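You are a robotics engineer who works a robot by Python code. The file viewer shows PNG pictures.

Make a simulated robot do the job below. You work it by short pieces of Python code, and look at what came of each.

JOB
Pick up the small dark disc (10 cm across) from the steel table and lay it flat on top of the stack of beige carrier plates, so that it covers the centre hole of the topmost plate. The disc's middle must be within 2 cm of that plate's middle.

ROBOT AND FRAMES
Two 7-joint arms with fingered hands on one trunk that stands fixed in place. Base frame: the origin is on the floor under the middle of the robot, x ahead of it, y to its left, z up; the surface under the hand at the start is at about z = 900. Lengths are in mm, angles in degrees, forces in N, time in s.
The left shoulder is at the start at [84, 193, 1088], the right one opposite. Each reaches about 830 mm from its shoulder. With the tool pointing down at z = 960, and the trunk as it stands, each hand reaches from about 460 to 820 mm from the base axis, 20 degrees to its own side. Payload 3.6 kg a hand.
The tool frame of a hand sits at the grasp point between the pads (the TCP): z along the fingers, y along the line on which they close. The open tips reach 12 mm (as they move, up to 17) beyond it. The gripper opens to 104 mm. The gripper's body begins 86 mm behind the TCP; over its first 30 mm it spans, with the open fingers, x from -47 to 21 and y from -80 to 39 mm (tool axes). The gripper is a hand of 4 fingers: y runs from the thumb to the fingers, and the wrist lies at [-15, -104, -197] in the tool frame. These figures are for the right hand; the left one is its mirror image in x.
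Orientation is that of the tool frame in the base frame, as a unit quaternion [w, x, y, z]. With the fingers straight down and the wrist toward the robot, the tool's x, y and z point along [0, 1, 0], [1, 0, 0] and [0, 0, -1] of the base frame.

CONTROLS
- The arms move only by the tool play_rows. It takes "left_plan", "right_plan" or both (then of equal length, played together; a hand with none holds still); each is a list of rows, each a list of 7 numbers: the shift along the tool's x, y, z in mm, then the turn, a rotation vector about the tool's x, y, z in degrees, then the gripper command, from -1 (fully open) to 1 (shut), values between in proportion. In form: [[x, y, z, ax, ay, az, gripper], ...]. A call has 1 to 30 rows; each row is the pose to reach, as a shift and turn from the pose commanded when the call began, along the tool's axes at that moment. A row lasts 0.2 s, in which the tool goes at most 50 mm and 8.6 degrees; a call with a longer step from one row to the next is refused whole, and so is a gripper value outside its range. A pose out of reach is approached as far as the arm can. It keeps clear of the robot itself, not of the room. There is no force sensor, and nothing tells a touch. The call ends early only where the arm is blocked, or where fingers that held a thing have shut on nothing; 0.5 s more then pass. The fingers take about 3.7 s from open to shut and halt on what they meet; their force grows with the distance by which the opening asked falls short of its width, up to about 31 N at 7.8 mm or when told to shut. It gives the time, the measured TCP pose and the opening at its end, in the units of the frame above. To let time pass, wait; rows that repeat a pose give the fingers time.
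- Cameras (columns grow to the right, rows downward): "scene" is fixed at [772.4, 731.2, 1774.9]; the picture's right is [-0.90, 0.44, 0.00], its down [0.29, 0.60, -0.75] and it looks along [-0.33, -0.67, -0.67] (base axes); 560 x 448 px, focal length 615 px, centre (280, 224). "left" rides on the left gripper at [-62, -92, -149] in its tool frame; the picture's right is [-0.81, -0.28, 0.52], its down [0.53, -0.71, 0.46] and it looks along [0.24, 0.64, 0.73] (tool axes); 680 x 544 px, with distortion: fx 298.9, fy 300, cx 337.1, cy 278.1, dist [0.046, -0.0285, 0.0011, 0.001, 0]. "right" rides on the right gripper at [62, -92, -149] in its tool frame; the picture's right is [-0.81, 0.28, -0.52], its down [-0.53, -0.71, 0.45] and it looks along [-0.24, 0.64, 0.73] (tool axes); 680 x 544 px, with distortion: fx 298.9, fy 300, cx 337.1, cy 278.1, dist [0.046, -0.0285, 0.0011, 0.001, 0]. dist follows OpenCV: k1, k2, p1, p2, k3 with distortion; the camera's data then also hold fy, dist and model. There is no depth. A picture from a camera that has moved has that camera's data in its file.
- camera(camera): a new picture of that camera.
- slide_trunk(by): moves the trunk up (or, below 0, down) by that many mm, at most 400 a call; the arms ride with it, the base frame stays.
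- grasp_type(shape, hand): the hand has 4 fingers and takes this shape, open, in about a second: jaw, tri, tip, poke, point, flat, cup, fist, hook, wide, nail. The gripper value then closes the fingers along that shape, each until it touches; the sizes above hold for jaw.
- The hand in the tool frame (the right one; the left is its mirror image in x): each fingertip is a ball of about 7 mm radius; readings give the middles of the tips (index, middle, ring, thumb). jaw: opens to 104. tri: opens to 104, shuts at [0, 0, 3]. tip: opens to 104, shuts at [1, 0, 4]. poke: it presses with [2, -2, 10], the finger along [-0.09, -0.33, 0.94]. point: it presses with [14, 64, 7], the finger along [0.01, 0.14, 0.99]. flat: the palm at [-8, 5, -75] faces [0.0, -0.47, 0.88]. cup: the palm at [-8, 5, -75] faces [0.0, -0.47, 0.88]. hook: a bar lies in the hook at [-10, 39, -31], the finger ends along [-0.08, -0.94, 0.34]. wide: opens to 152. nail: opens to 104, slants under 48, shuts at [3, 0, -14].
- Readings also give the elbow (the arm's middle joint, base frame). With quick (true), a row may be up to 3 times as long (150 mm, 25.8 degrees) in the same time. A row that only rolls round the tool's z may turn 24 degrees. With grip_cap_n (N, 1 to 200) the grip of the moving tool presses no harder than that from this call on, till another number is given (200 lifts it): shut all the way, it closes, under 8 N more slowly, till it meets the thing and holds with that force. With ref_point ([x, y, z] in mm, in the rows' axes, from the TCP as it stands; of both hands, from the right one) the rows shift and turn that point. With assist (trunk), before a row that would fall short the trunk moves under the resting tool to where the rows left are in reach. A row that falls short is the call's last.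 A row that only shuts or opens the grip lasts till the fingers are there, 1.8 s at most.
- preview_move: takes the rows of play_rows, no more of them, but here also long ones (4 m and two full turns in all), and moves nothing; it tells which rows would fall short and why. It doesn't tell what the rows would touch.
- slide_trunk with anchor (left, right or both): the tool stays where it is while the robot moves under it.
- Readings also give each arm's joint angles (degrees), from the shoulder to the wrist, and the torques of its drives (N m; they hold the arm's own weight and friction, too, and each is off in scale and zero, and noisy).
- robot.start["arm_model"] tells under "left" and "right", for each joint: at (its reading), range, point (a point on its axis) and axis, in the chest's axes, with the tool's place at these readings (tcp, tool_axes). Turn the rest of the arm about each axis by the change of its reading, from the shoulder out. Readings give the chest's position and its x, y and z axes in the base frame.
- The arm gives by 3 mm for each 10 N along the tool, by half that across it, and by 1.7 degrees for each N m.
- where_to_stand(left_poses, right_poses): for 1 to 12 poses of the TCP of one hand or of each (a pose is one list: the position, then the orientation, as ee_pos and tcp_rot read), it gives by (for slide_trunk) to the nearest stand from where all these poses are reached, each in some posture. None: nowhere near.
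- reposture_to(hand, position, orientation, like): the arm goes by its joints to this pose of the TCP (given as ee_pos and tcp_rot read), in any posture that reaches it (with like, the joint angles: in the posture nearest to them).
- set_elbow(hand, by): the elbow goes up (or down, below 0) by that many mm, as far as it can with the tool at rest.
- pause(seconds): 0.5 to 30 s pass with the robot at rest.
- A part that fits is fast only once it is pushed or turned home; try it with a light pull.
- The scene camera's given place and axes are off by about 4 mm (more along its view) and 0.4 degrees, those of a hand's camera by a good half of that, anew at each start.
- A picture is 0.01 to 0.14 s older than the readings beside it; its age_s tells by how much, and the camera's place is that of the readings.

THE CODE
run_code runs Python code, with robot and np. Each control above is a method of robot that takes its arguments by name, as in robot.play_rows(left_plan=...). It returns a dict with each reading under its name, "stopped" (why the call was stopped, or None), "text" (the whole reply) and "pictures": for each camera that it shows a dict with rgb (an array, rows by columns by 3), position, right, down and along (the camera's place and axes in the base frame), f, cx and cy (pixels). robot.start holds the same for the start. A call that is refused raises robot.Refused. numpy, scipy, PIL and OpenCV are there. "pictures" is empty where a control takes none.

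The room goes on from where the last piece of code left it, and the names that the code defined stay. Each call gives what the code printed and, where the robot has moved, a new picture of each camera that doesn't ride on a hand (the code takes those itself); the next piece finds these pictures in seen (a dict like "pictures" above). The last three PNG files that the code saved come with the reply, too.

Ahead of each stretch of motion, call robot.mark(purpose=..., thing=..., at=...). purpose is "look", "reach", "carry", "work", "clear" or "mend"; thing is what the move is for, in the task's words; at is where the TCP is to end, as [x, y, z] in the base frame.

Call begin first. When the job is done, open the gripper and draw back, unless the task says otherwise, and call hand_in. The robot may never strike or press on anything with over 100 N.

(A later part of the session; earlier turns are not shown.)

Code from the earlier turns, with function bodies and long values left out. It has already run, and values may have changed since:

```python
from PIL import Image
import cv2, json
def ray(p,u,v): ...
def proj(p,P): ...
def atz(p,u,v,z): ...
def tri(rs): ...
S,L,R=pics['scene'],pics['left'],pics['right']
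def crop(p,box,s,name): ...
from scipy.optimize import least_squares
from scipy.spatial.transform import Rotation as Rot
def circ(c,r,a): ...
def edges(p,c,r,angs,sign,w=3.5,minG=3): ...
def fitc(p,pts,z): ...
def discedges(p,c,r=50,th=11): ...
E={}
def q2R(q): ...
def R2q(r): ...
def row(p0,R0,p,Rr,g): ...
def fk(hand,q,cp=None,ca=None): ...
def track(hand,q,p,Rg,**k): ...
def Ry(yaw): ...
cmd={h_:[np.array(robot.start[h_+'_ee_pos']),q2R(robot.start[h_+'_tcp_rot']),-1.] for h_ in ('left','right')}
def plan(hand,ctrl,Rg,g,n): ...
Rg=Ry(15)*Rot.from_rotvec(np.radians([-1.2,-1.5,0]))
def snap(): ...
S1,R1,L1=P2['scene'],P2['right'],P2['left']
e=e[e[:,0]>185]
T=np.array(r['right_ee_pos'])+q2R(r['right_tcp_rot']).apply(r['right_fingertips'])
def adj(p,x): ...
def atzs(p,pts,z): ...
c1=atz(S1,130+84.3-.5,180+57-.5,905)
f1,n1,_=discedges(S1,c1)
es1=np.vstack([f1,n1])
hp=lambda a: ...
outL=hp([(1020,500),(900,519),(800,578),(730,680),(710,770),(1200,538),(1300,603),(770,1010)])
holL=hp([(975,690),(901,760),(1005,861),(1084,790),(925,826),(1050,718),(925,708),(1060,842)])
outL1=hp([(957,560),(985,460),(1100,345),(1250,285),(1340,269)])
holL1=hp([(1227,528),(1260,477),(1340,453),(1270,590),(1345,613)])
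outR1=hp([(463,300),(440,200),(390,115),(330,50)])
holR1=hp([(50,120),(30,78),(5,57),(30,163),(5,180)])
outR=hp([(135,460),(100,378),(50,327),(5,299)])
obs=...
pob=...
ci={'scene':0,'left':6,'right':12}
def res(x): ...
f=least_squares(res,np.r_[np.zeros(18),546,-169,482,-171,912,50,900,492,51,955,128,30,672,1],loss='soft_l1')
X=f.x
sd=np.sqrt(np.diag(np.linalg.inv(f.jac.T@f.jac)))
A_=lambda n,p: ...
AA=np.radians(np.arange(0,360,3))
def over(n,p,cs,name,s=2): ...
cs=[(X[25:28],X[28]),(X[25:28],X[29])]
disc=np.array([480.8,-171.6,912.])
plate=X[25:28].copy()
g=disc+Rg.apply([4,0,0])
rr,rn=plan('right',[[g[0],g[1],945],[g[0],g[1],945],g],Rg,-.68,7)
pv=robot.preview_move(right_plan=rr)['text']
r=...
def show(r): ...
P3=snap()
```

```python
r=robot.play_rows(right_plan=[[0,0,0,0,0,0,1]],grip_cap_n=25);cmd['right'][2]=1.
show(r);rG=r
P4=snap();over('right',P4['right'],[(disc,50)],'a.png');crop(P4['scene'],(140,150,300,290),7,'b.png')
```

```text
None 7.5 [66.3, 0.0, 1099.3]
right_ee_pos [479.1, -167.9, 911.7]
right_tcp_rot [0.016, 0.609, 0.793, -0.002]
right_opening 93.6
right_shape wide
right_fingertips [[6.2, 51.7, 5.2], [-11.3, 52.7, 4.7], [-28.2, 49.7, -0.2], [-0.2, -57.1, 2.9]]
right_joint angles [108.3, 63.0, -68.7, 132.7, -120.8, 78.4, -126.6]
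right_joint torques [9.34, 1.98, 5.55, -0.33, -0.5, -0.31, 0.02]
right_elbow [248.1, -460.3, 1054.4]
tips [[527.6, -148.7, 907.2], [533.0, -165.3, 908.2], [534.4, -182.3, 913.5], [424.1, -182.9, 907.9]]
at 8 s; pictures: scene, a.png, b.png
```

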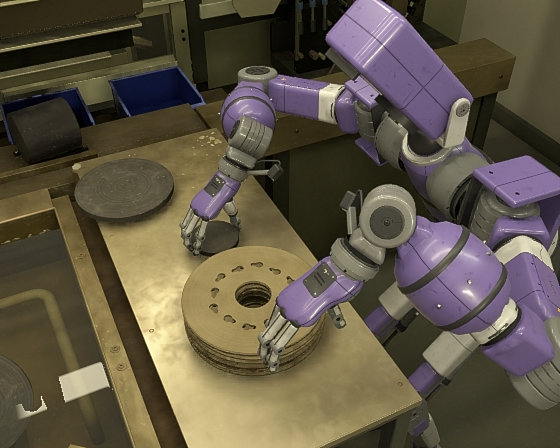

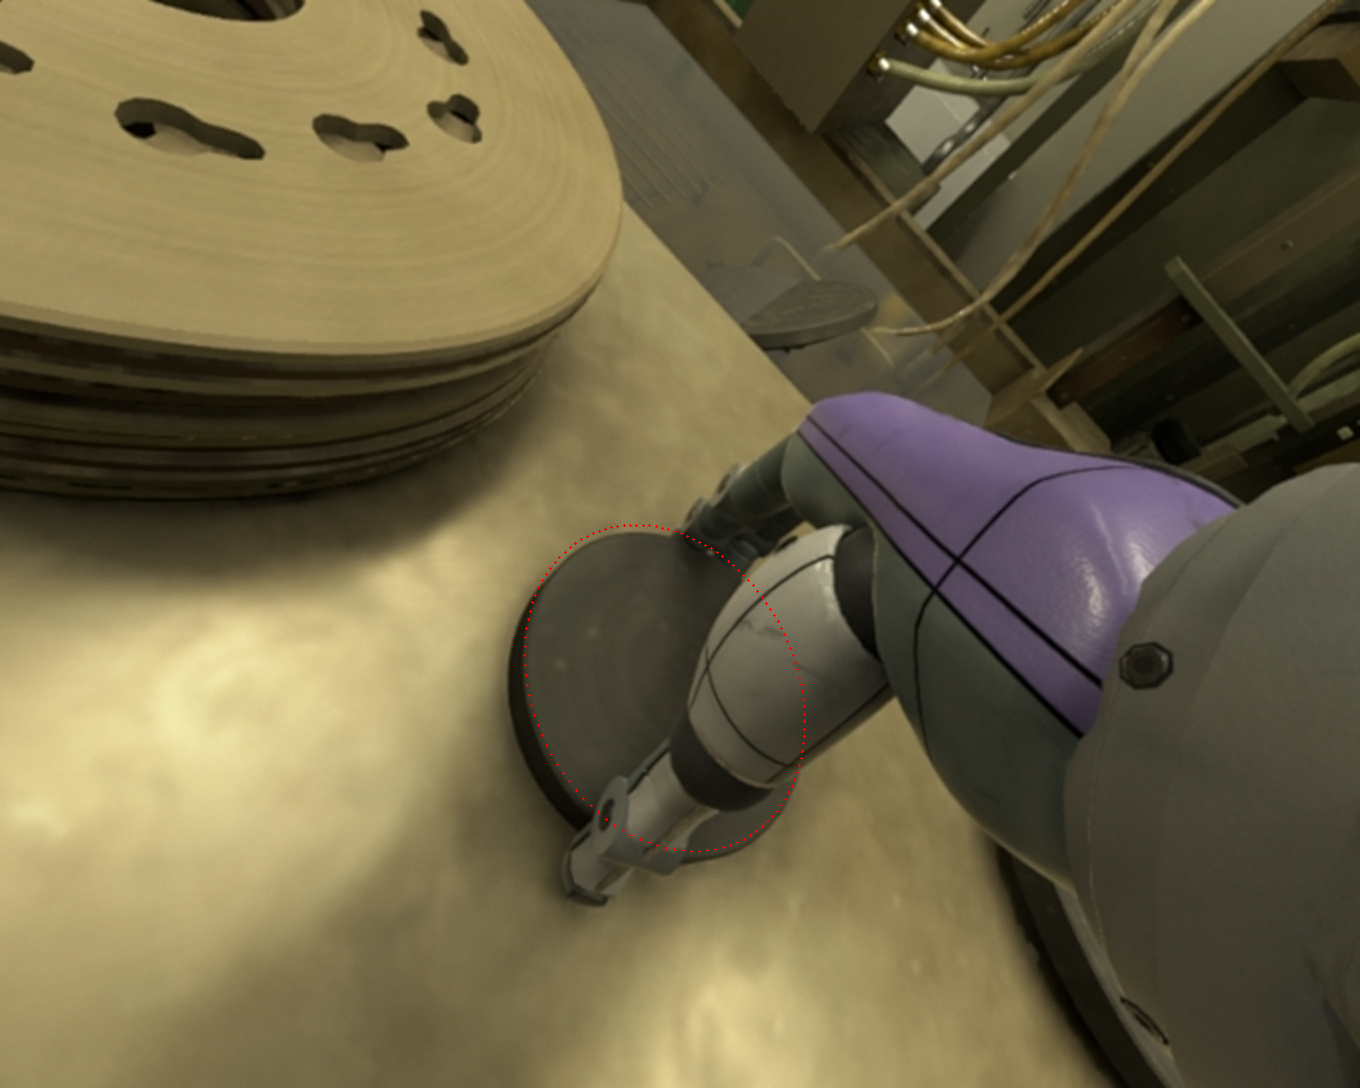

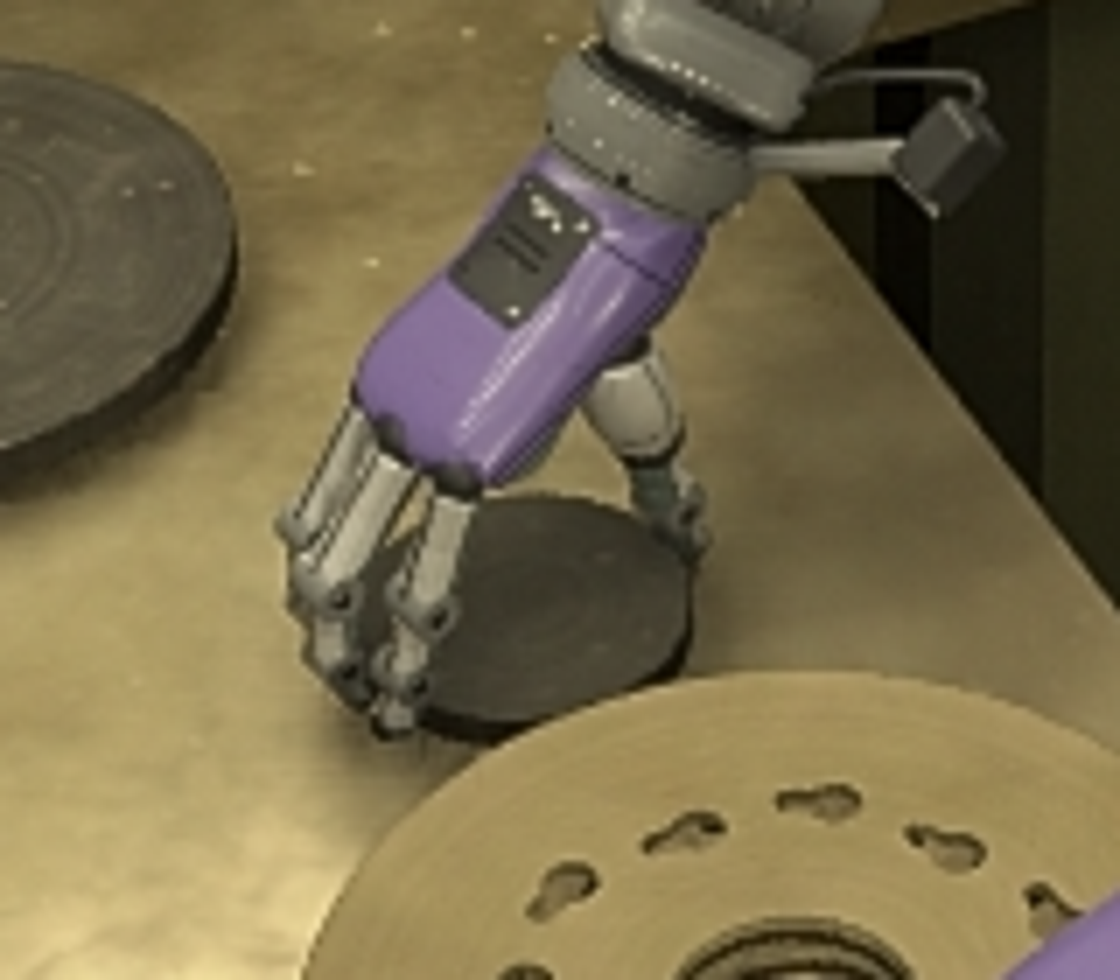

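```python
robot.mark(purpose='carry',thing='small dark disc',at=[492.,53.,971.])
rr,rn=plan('right',[g+[0,0,30]],Rg,1,5)
r=robot.play_rows(right_plan=rr);cmd['right']=rn;show(r)
Tq=lambda r:(np.array(r['right_ee_pos']),q2R(r['right_tcp_rot']))
dl=Tq(rG)[1].inv().apply(np.array([479.3,-172,912])-Tq(rG)[0])
dn=Tq(r)[0]+Tq(r)[1].apply(dl)
P5=snap();over('right',P5['right'],[(dn,50)],'a.png');crop(P5['scene'],(140,150,300,290),7,'b.png')
```

```text
None 9.0 [66.6, 0.0, 1099.3]
right_ee_pos [480.2, -167.3, 942.0]
right_tcp_rot [0.016, 0.609, 0.793, -0.001]
right_opening 93.1
right_shape wide
right_fingertips [[6.6, 52.1, 3.9], [-11.2, 51.4, 3.4], [-28.4, 48.4, -0.5], [1.2, -57.6, 3.4]]
right_joint angles [111.8, 62.0, -66.1, 131.6, -115.9, 81.6, -127.9]
right_joint torques [11.5, 2.71, 6.76, -0.24, -0.65, -0.45, 0.06]
right_elbow [253.5, -457.1, 1067.1]
tips [[528.9, -147.6, 938.9], [532.8, -164.9, 939.8], [534.3, -182.2, 944.1], [424.3, -181.1, 937.5]]
at 9 s; pictures: scene, a.png, b.png
```

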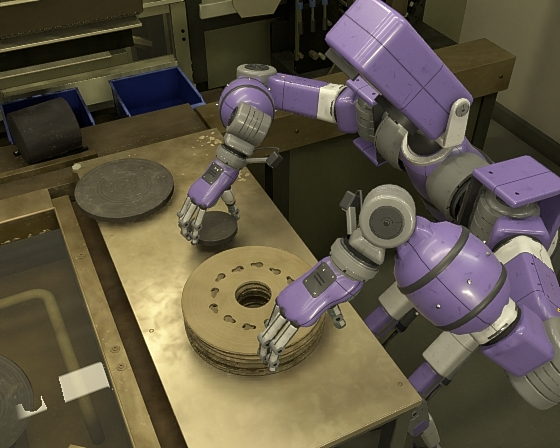

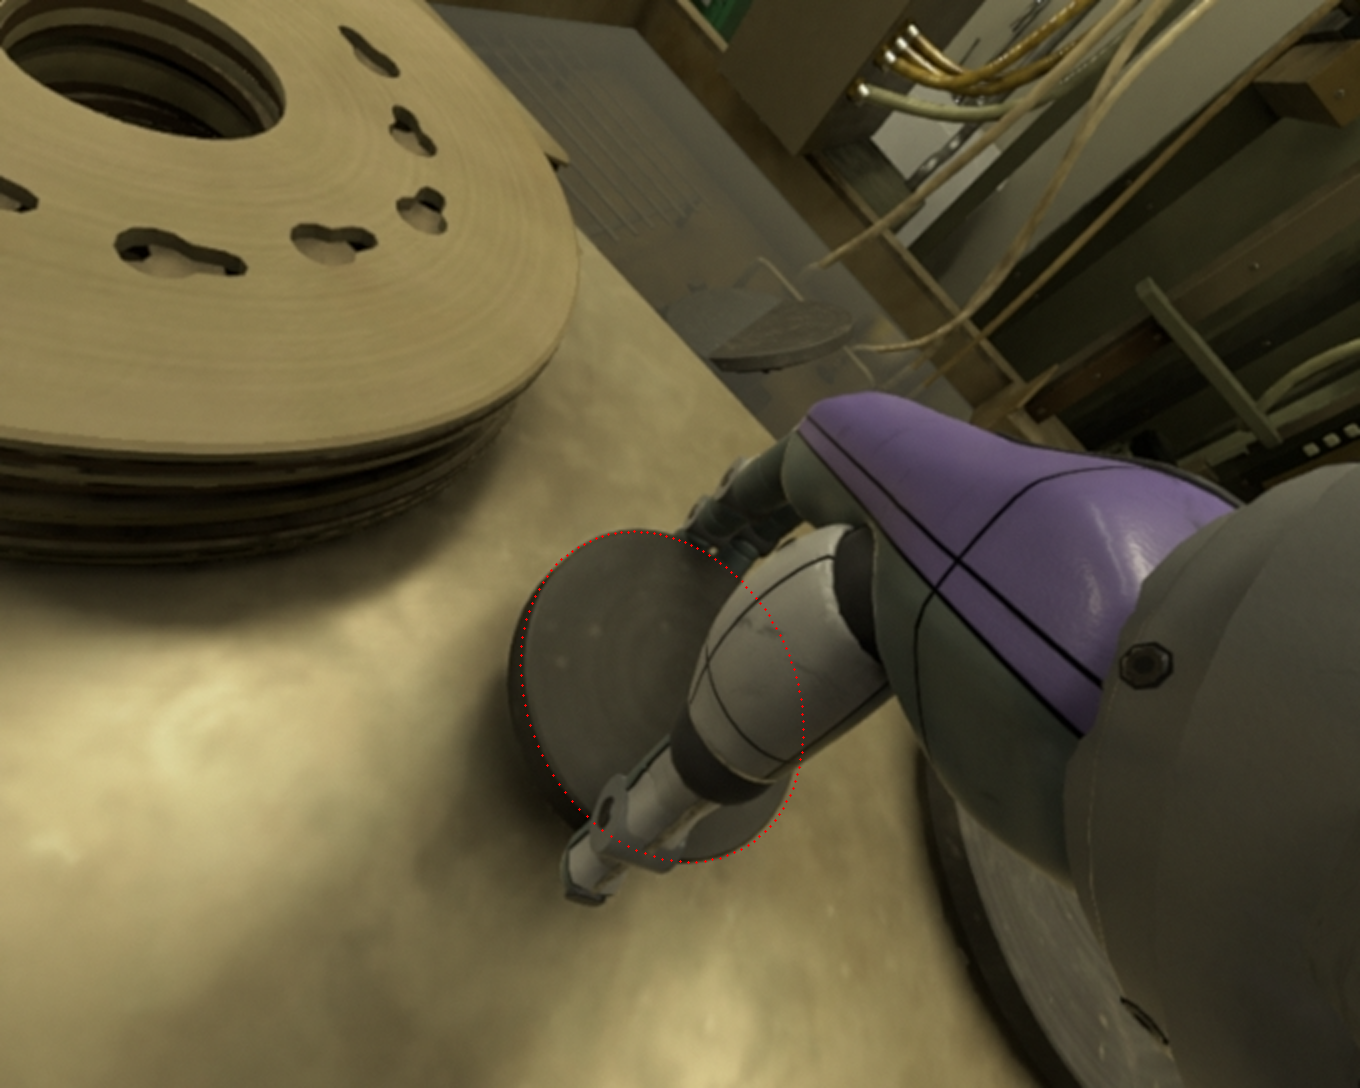

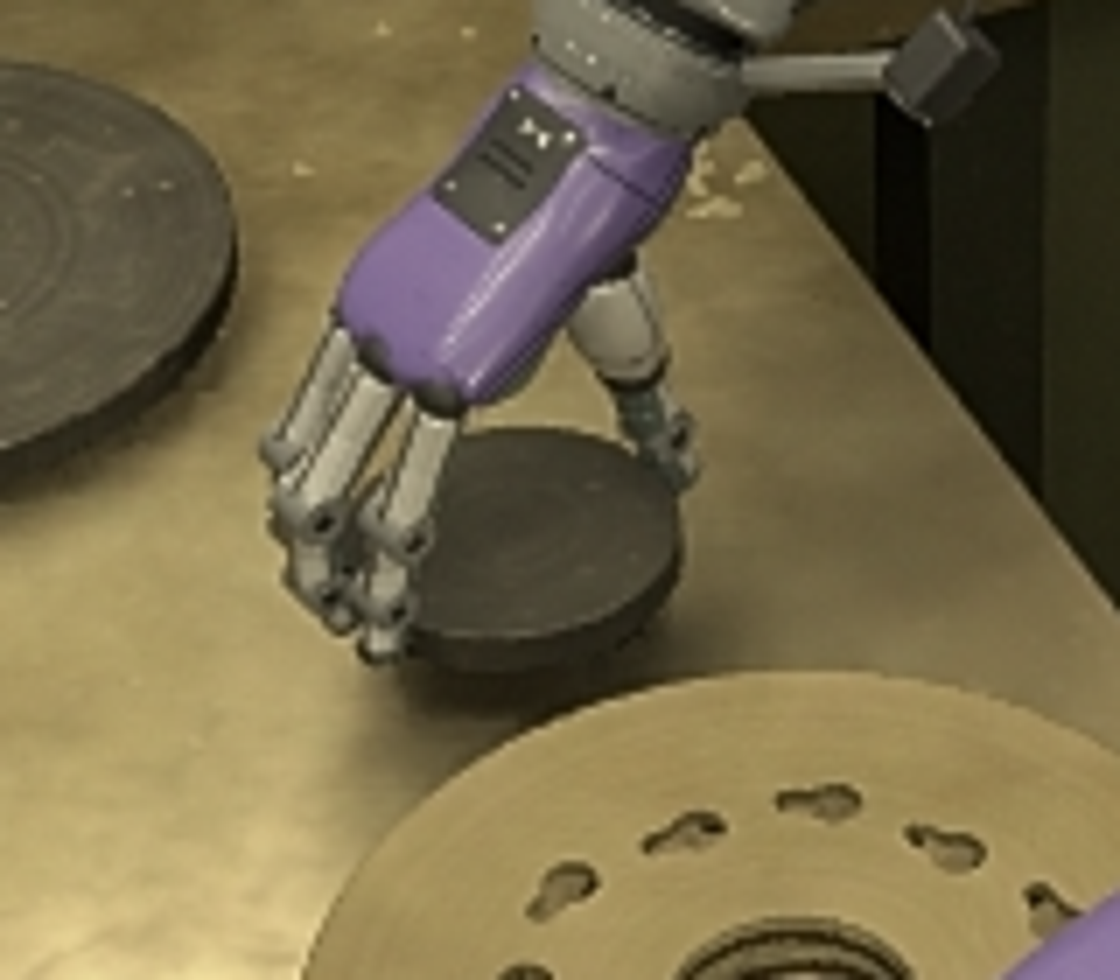

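```python
off=Rg.apply(dl);print(off)
place=plate+[0,0,12]-off;print(place)
c0=cmd['right'][0]
rr,rn=plan('right',[[c0[0],c0[1],1015],[c0[0],c0[1],1030],[place[0],place[1],1020],[place[0],place[1],986]],Rg,1,14)
print(np.array([c0+Rg.apply(x[:3]) for x in rr]).round().tolist())
pv=robot.preview_move(right_plan=rr)['text'];print(pv)
if pv.startswith('every row'):
    r=robot.play_rows(right_plan=rr);cmd['right']=rn;show(r)
dn=Tq(r)[0]+Tq(r)[1].apply(dl);print(dn)
P6=snap();over('right',P6['right'],[(dn,50)]+cs,'a.png');over('left',P6['left'],[(dn,50),(dn-[0,0,12],50)]+cs,'b.png');crop(P6['scene'],(170,190,340,380),6,'c.png')
```

```text
[ 0.20244316 -4.10063978  0.28943077]
[491.11679594  53.27200471 971.80442709]
[[480.0, -168.0, 945.0], [480.0, -168.0, 955.0], [480.0, -166.0, 972.0], [481.0, -159.0, 992.0], [482.0, -138.0, 1008.0], [483.0, -109.0, 1014.0], [485.0, -78.0, 1016.0], [486.0, -47.0, 1016.0], [488.0, -18.0, 1013.0], [489.0, 8.0, 1008.0], [490.0, 30.0, 1003.0], [491.0, 45.0, 996.0], [491.0, 52.0, 989.0], [491.0, 53.0, 986.0]]
every row is in reach
right fingertips at the last pose, as now bent (base frame): [[540.0, 73.0, 983.0], [544.0, 56.0, 983.0], [545.0, 39.0, 988.0], [436.0, 40.0, 982.0]]
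None 12.1 [66.6, 0.0, 1099.2]
right_ee_pos [490.4, 53.2, 987.9]
right_tcp_rot [0.016, 0.609, 0.793, -0.001]
right_opening 93.7
right_shape wide
right_fingertips [[6.6, 52.1, 3.9], [-11.0, 53.8, 3.3], [-28.0, 48.6, 0.1], [-0.2, -56.6, 3.1]]
right_joint angles [125.2, 18.1, -74.1, 112.4, -119.8, 96.9, -107.2]
right_joint torques [14.95, 0.82, 7.04, -0.5, -0.96, -0.27, 0.08]
right_elbow [389.4, -261.7, 1106.6]
tips [[539.1, 72.9, 984.8], [545.3, 56.4, 985.9], [544.6, 38.7, 989.4], [435.9, 38.3, 983.8]]
[490.59976962  49.09953555 988.19374042]
at 12 s; pictures: scene, a.png, b.png, c.png
```

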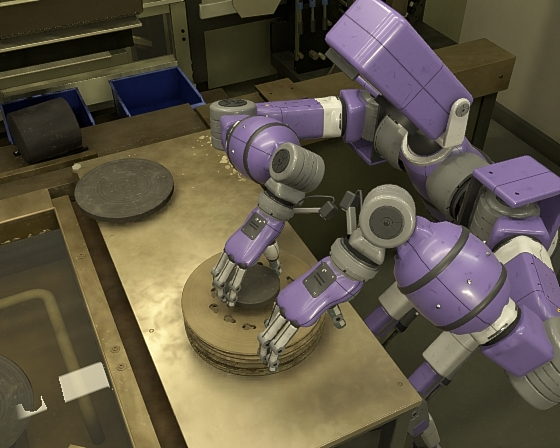

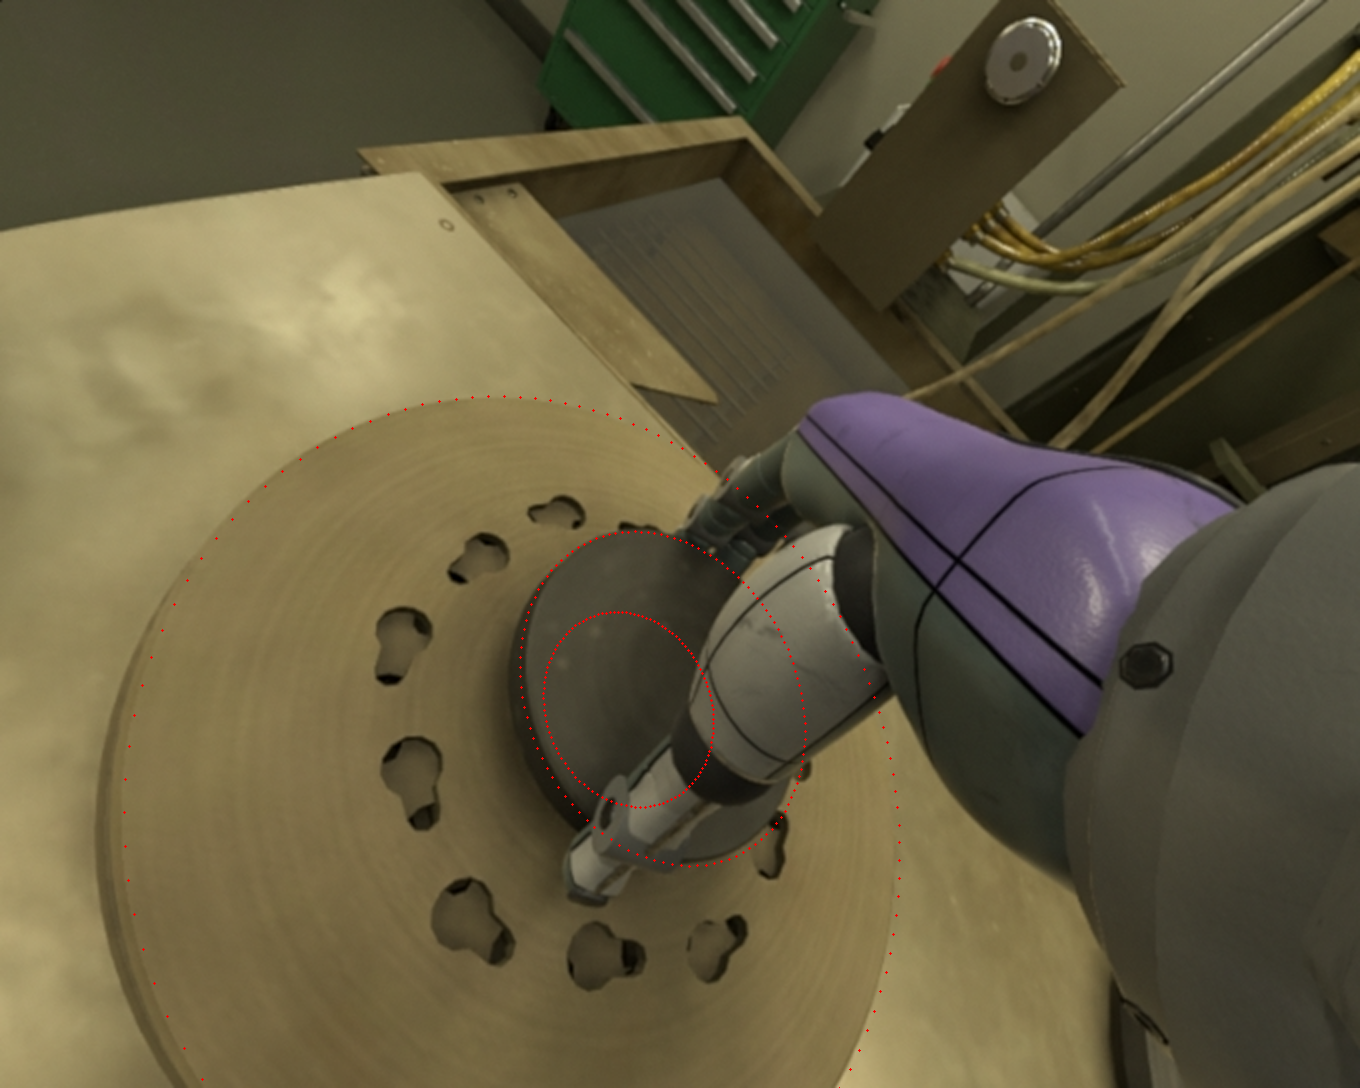

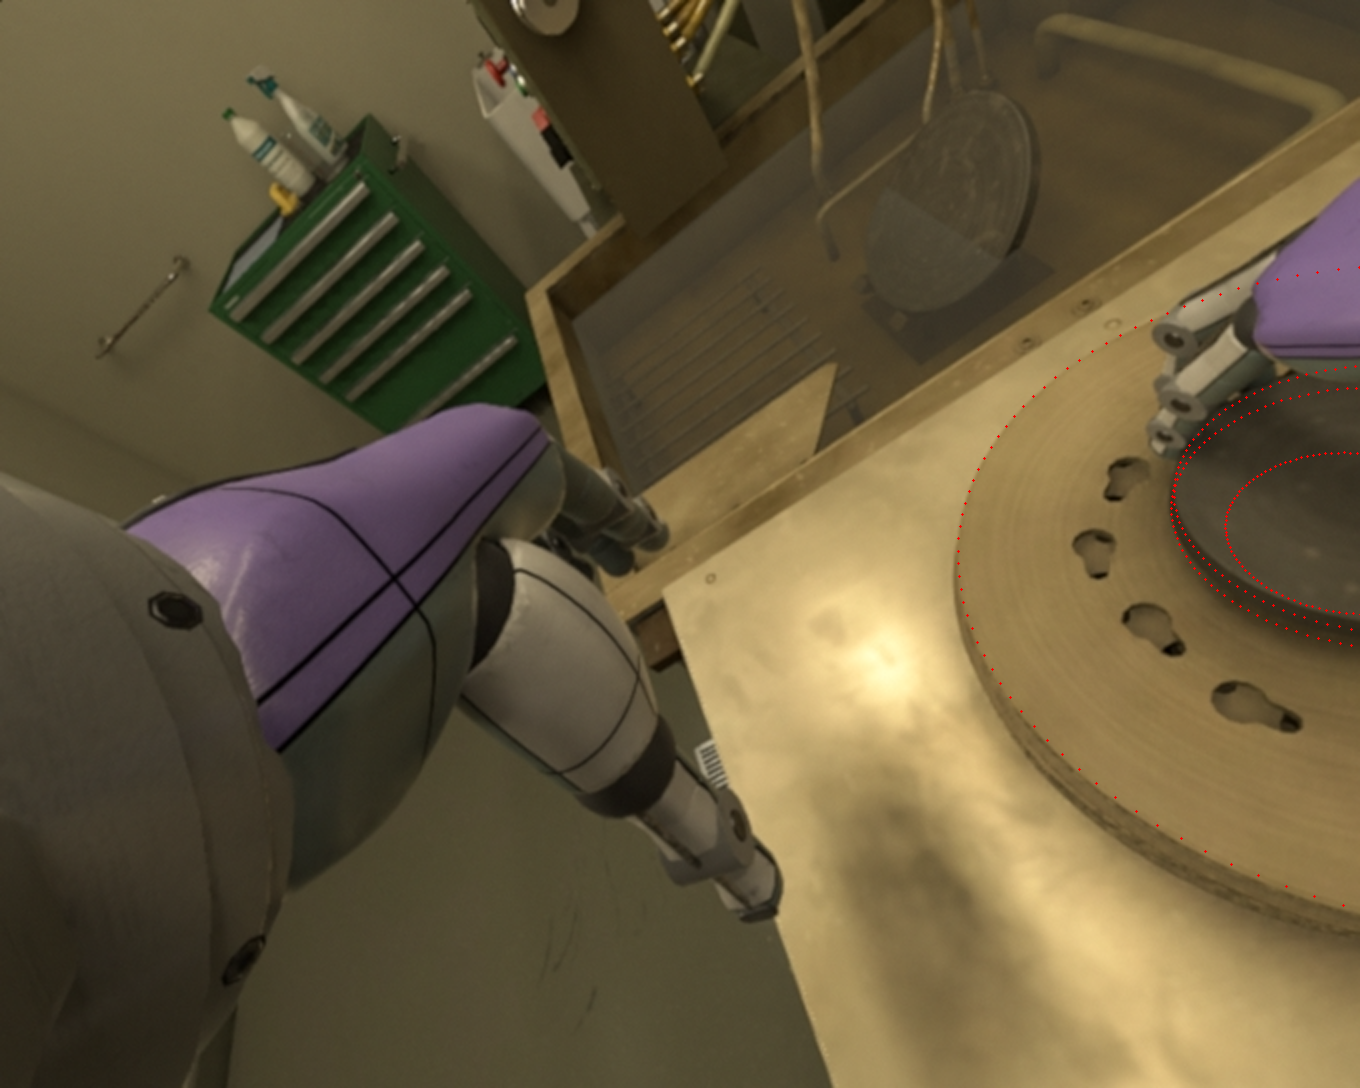

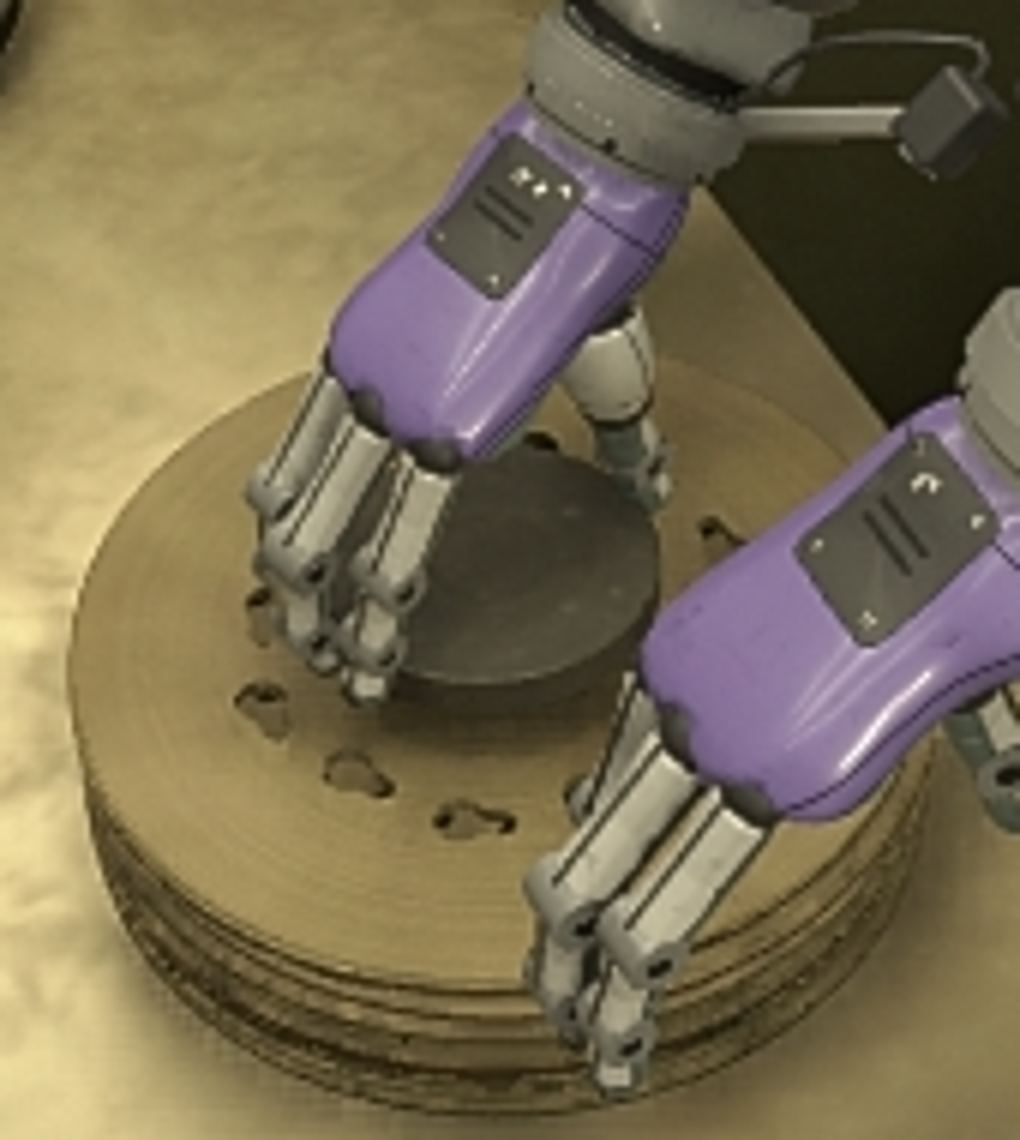

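```python
rr,rn=plan('right',[[place[0]+.3,place[1]+.3,969.3]],Rg,1,5)
r=robot.play_rows(right_plan=rr);cmd['right']=rn;show(r)
dn=Tq(r)[0]+Tq(r)[1].apply(dl);print(dn)
P7=snap();over('right',P7['right'],[(dn,50)]+cs[:1],'a.png');crop(P7['left'],(520,150,680,380),5,'b.png');crop(P7['scene'],(170,190,340,380),6,'c.png')
```

```text
None 13.4 [66.3, 0.0, 1099.2]
right_ee_pos [493.2, 54.4, 972.6]
right_tcp_rot [0.015, 0.608, 0.793, -0.003]
right_opening 93.7
right_shape wide
right_fingertips [[6.6, 52.1, 3.9], [-11.0, 53.8, 3.3], [-28.0, 48.6, 0.1], [-0.2, -56.6, 3.1]]
right_joint angles [123.8, 18.4, -75.4, 113.1, -121.4, 96.0, -106.6]
right_joint torques [12.92, 1.07, 5.06, -0.42, -0.42, -0.03, -0.01]
right_elbow [387.7, -263.2, 1098.3]
tips [[541.9, 74.2, 969.2], [548.1, 57.7, 970.3], [547.4, 40.0, 973.9], [438.7, 39.4, 968.7]]
[493.40720312  50.30043607 972.90106888]
at 13 s; pictures: scene, a.png, b.png, c.png
```

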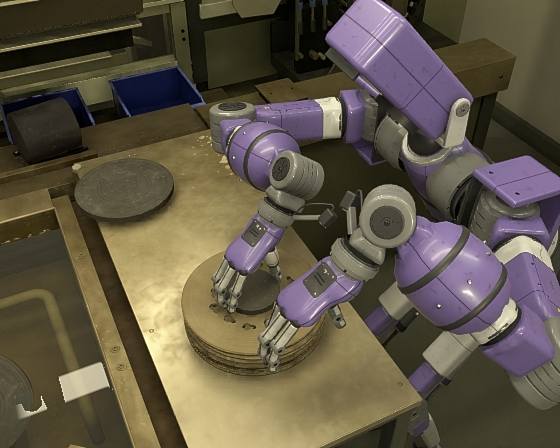

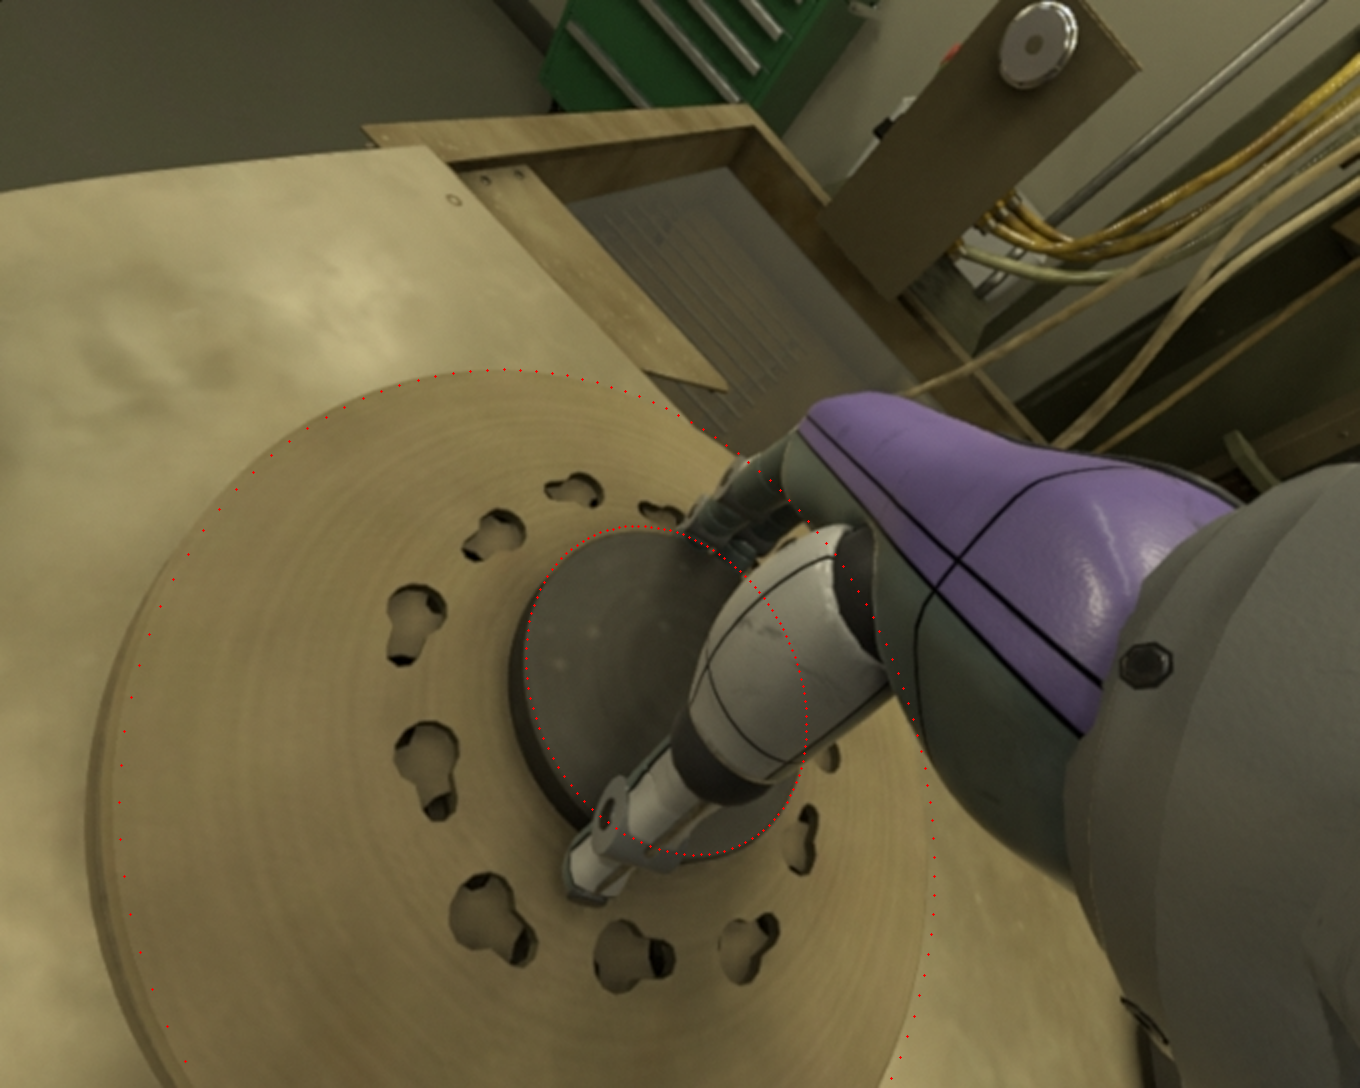

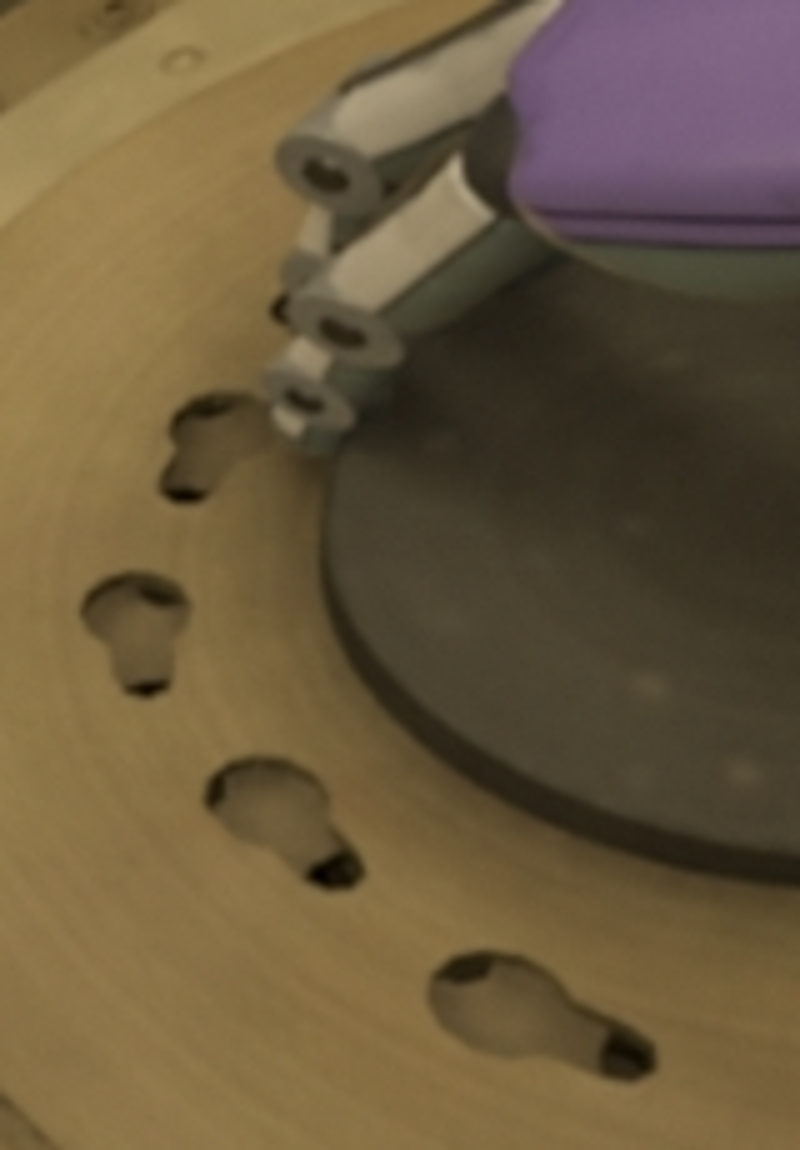

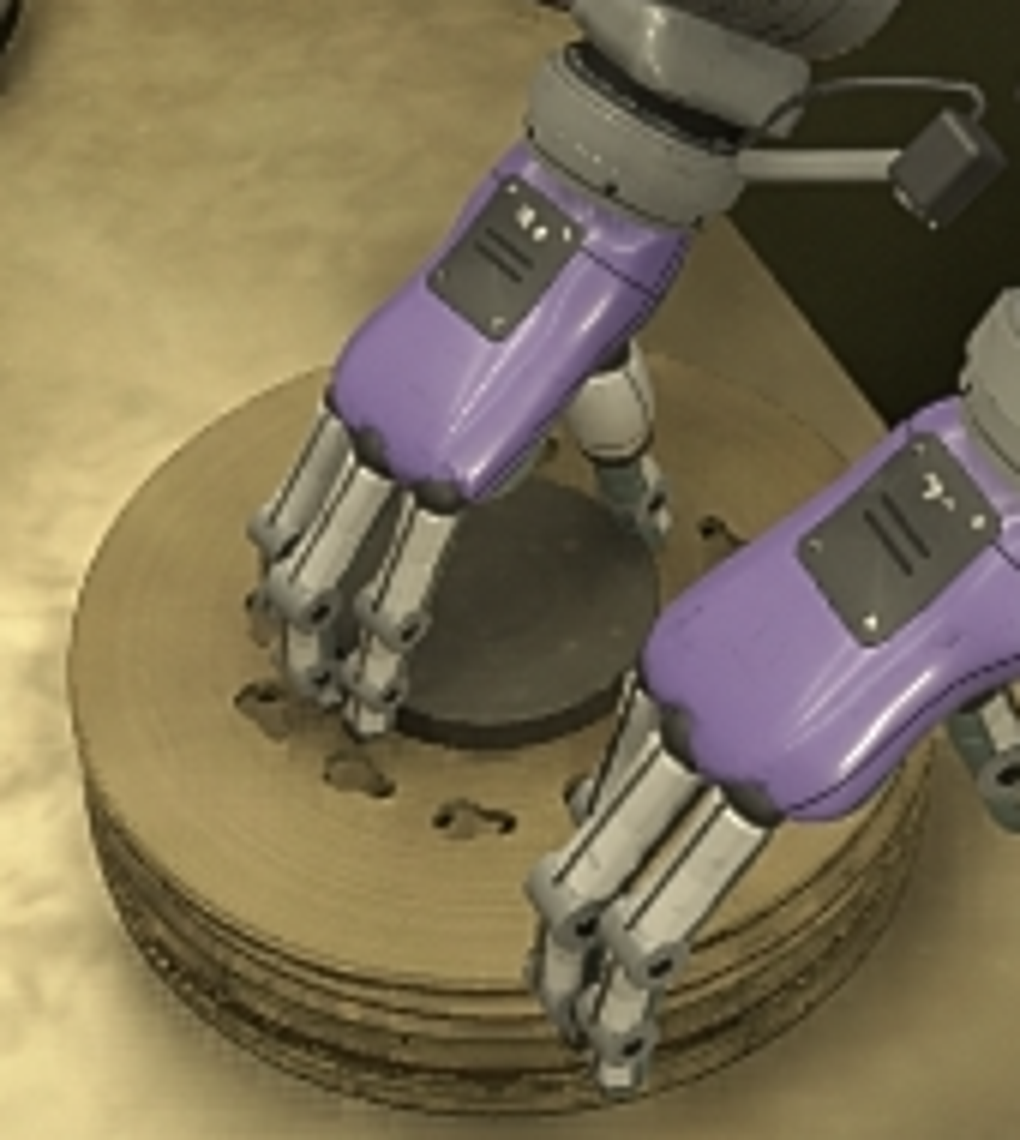

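```python
end=[485.,-50.,1090.]
c0=cmd['right'][0];cmd['right'][2]=-.7
rr,rn=plan('right',[[c0[0],c0[1],1040],[c0[0],c0[1],1070],end],Rg,-.7,8)
rr=[[0,0,0,0,0,0,-.7]]+rr
pv=robot.preview_move(right_plan=rr)['text'];print(pv)
if pv.startswith('every row'):
    robot.mark(purpose='clear',thing='small dark disc',at=end)
    r=robot.play_rows(right_plan=rr);cmd['right']=rn;show(r)
P8=snap();tgt=plate+[0,0,12]
for n in ('right','left','scene'):
    pa=A_(n,P8[n]);far,near,bot=discedges(pa,tgt)
    an=np.arctan2(*(pa['position'][:2]-tgt[:2])[::-1]);far=edges(pa,tgt,50,an+np.radians(np.arange(90,271,4)),1,w=7 if n!='scene' else 3)
    print(n,len(far),fitc(pa,far,tgt[2]),tgt.round(1))
over('right',P8['right'],[(tgt,50)]+cs,'a.png');over('left',P8['left'],[(tgt,50)]+cs,'b.png');crop(P8['scene'],(170,190,340,380),6,'c.png')
```

```text
every row is in reach
right fingertips at the last pose, as now bent (base frame): [[534.0, -31.0, 1087.0], [540.0, -47.0, 1087.0], [540.0, -64.0, 1091.0], [430.0, -65.0, 1086.0]]
None 16.8 [67.8, -0.1, 1099.8]
right_ee_pos [485.3, -50.3, 1088.7]
right_tcp_rot [0.015, 0.609, 0.793, 0.0]
right_opening 129.8
right_shape wide
right_fingertips [[5.9, 71.7, -5.4], [-10.8, 72.0, -4.3], [-28.0, 71.5, -7.2], [-0.5, -72.0, -5.6]]
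right_joint angles [135.7, 34.4, -65.1, 114.8, -102.7, 99.5, -118.6]
right_joint torques [12.85, -0.11, 5.8, -2.23, -0.6, -0.19, -0.03]
right_elbow [346.9, -346.6, 1156.1]
tips [[552.9, -26.0, 1095.3], [557.5, -42.1, 1094.6], [561.4, -58.8, 1097.9], [415.7, -69.3, 1093.0]]
right 46 (array([491.4,  47.9,  49.6]), np.float64(0.15)) [491.3  49.2 972.1]
left 18 (array([494.6,  47.6,  48.6]), np.float64(0.14)) [491.3  49.2 972.1]
scene 46 (array([492.9,  48.1,  50.1]), np.float64(0.27)) [491.3  49.2 972.1]
at 17 s; pictures: scene, a.png, b.png, c.png
```

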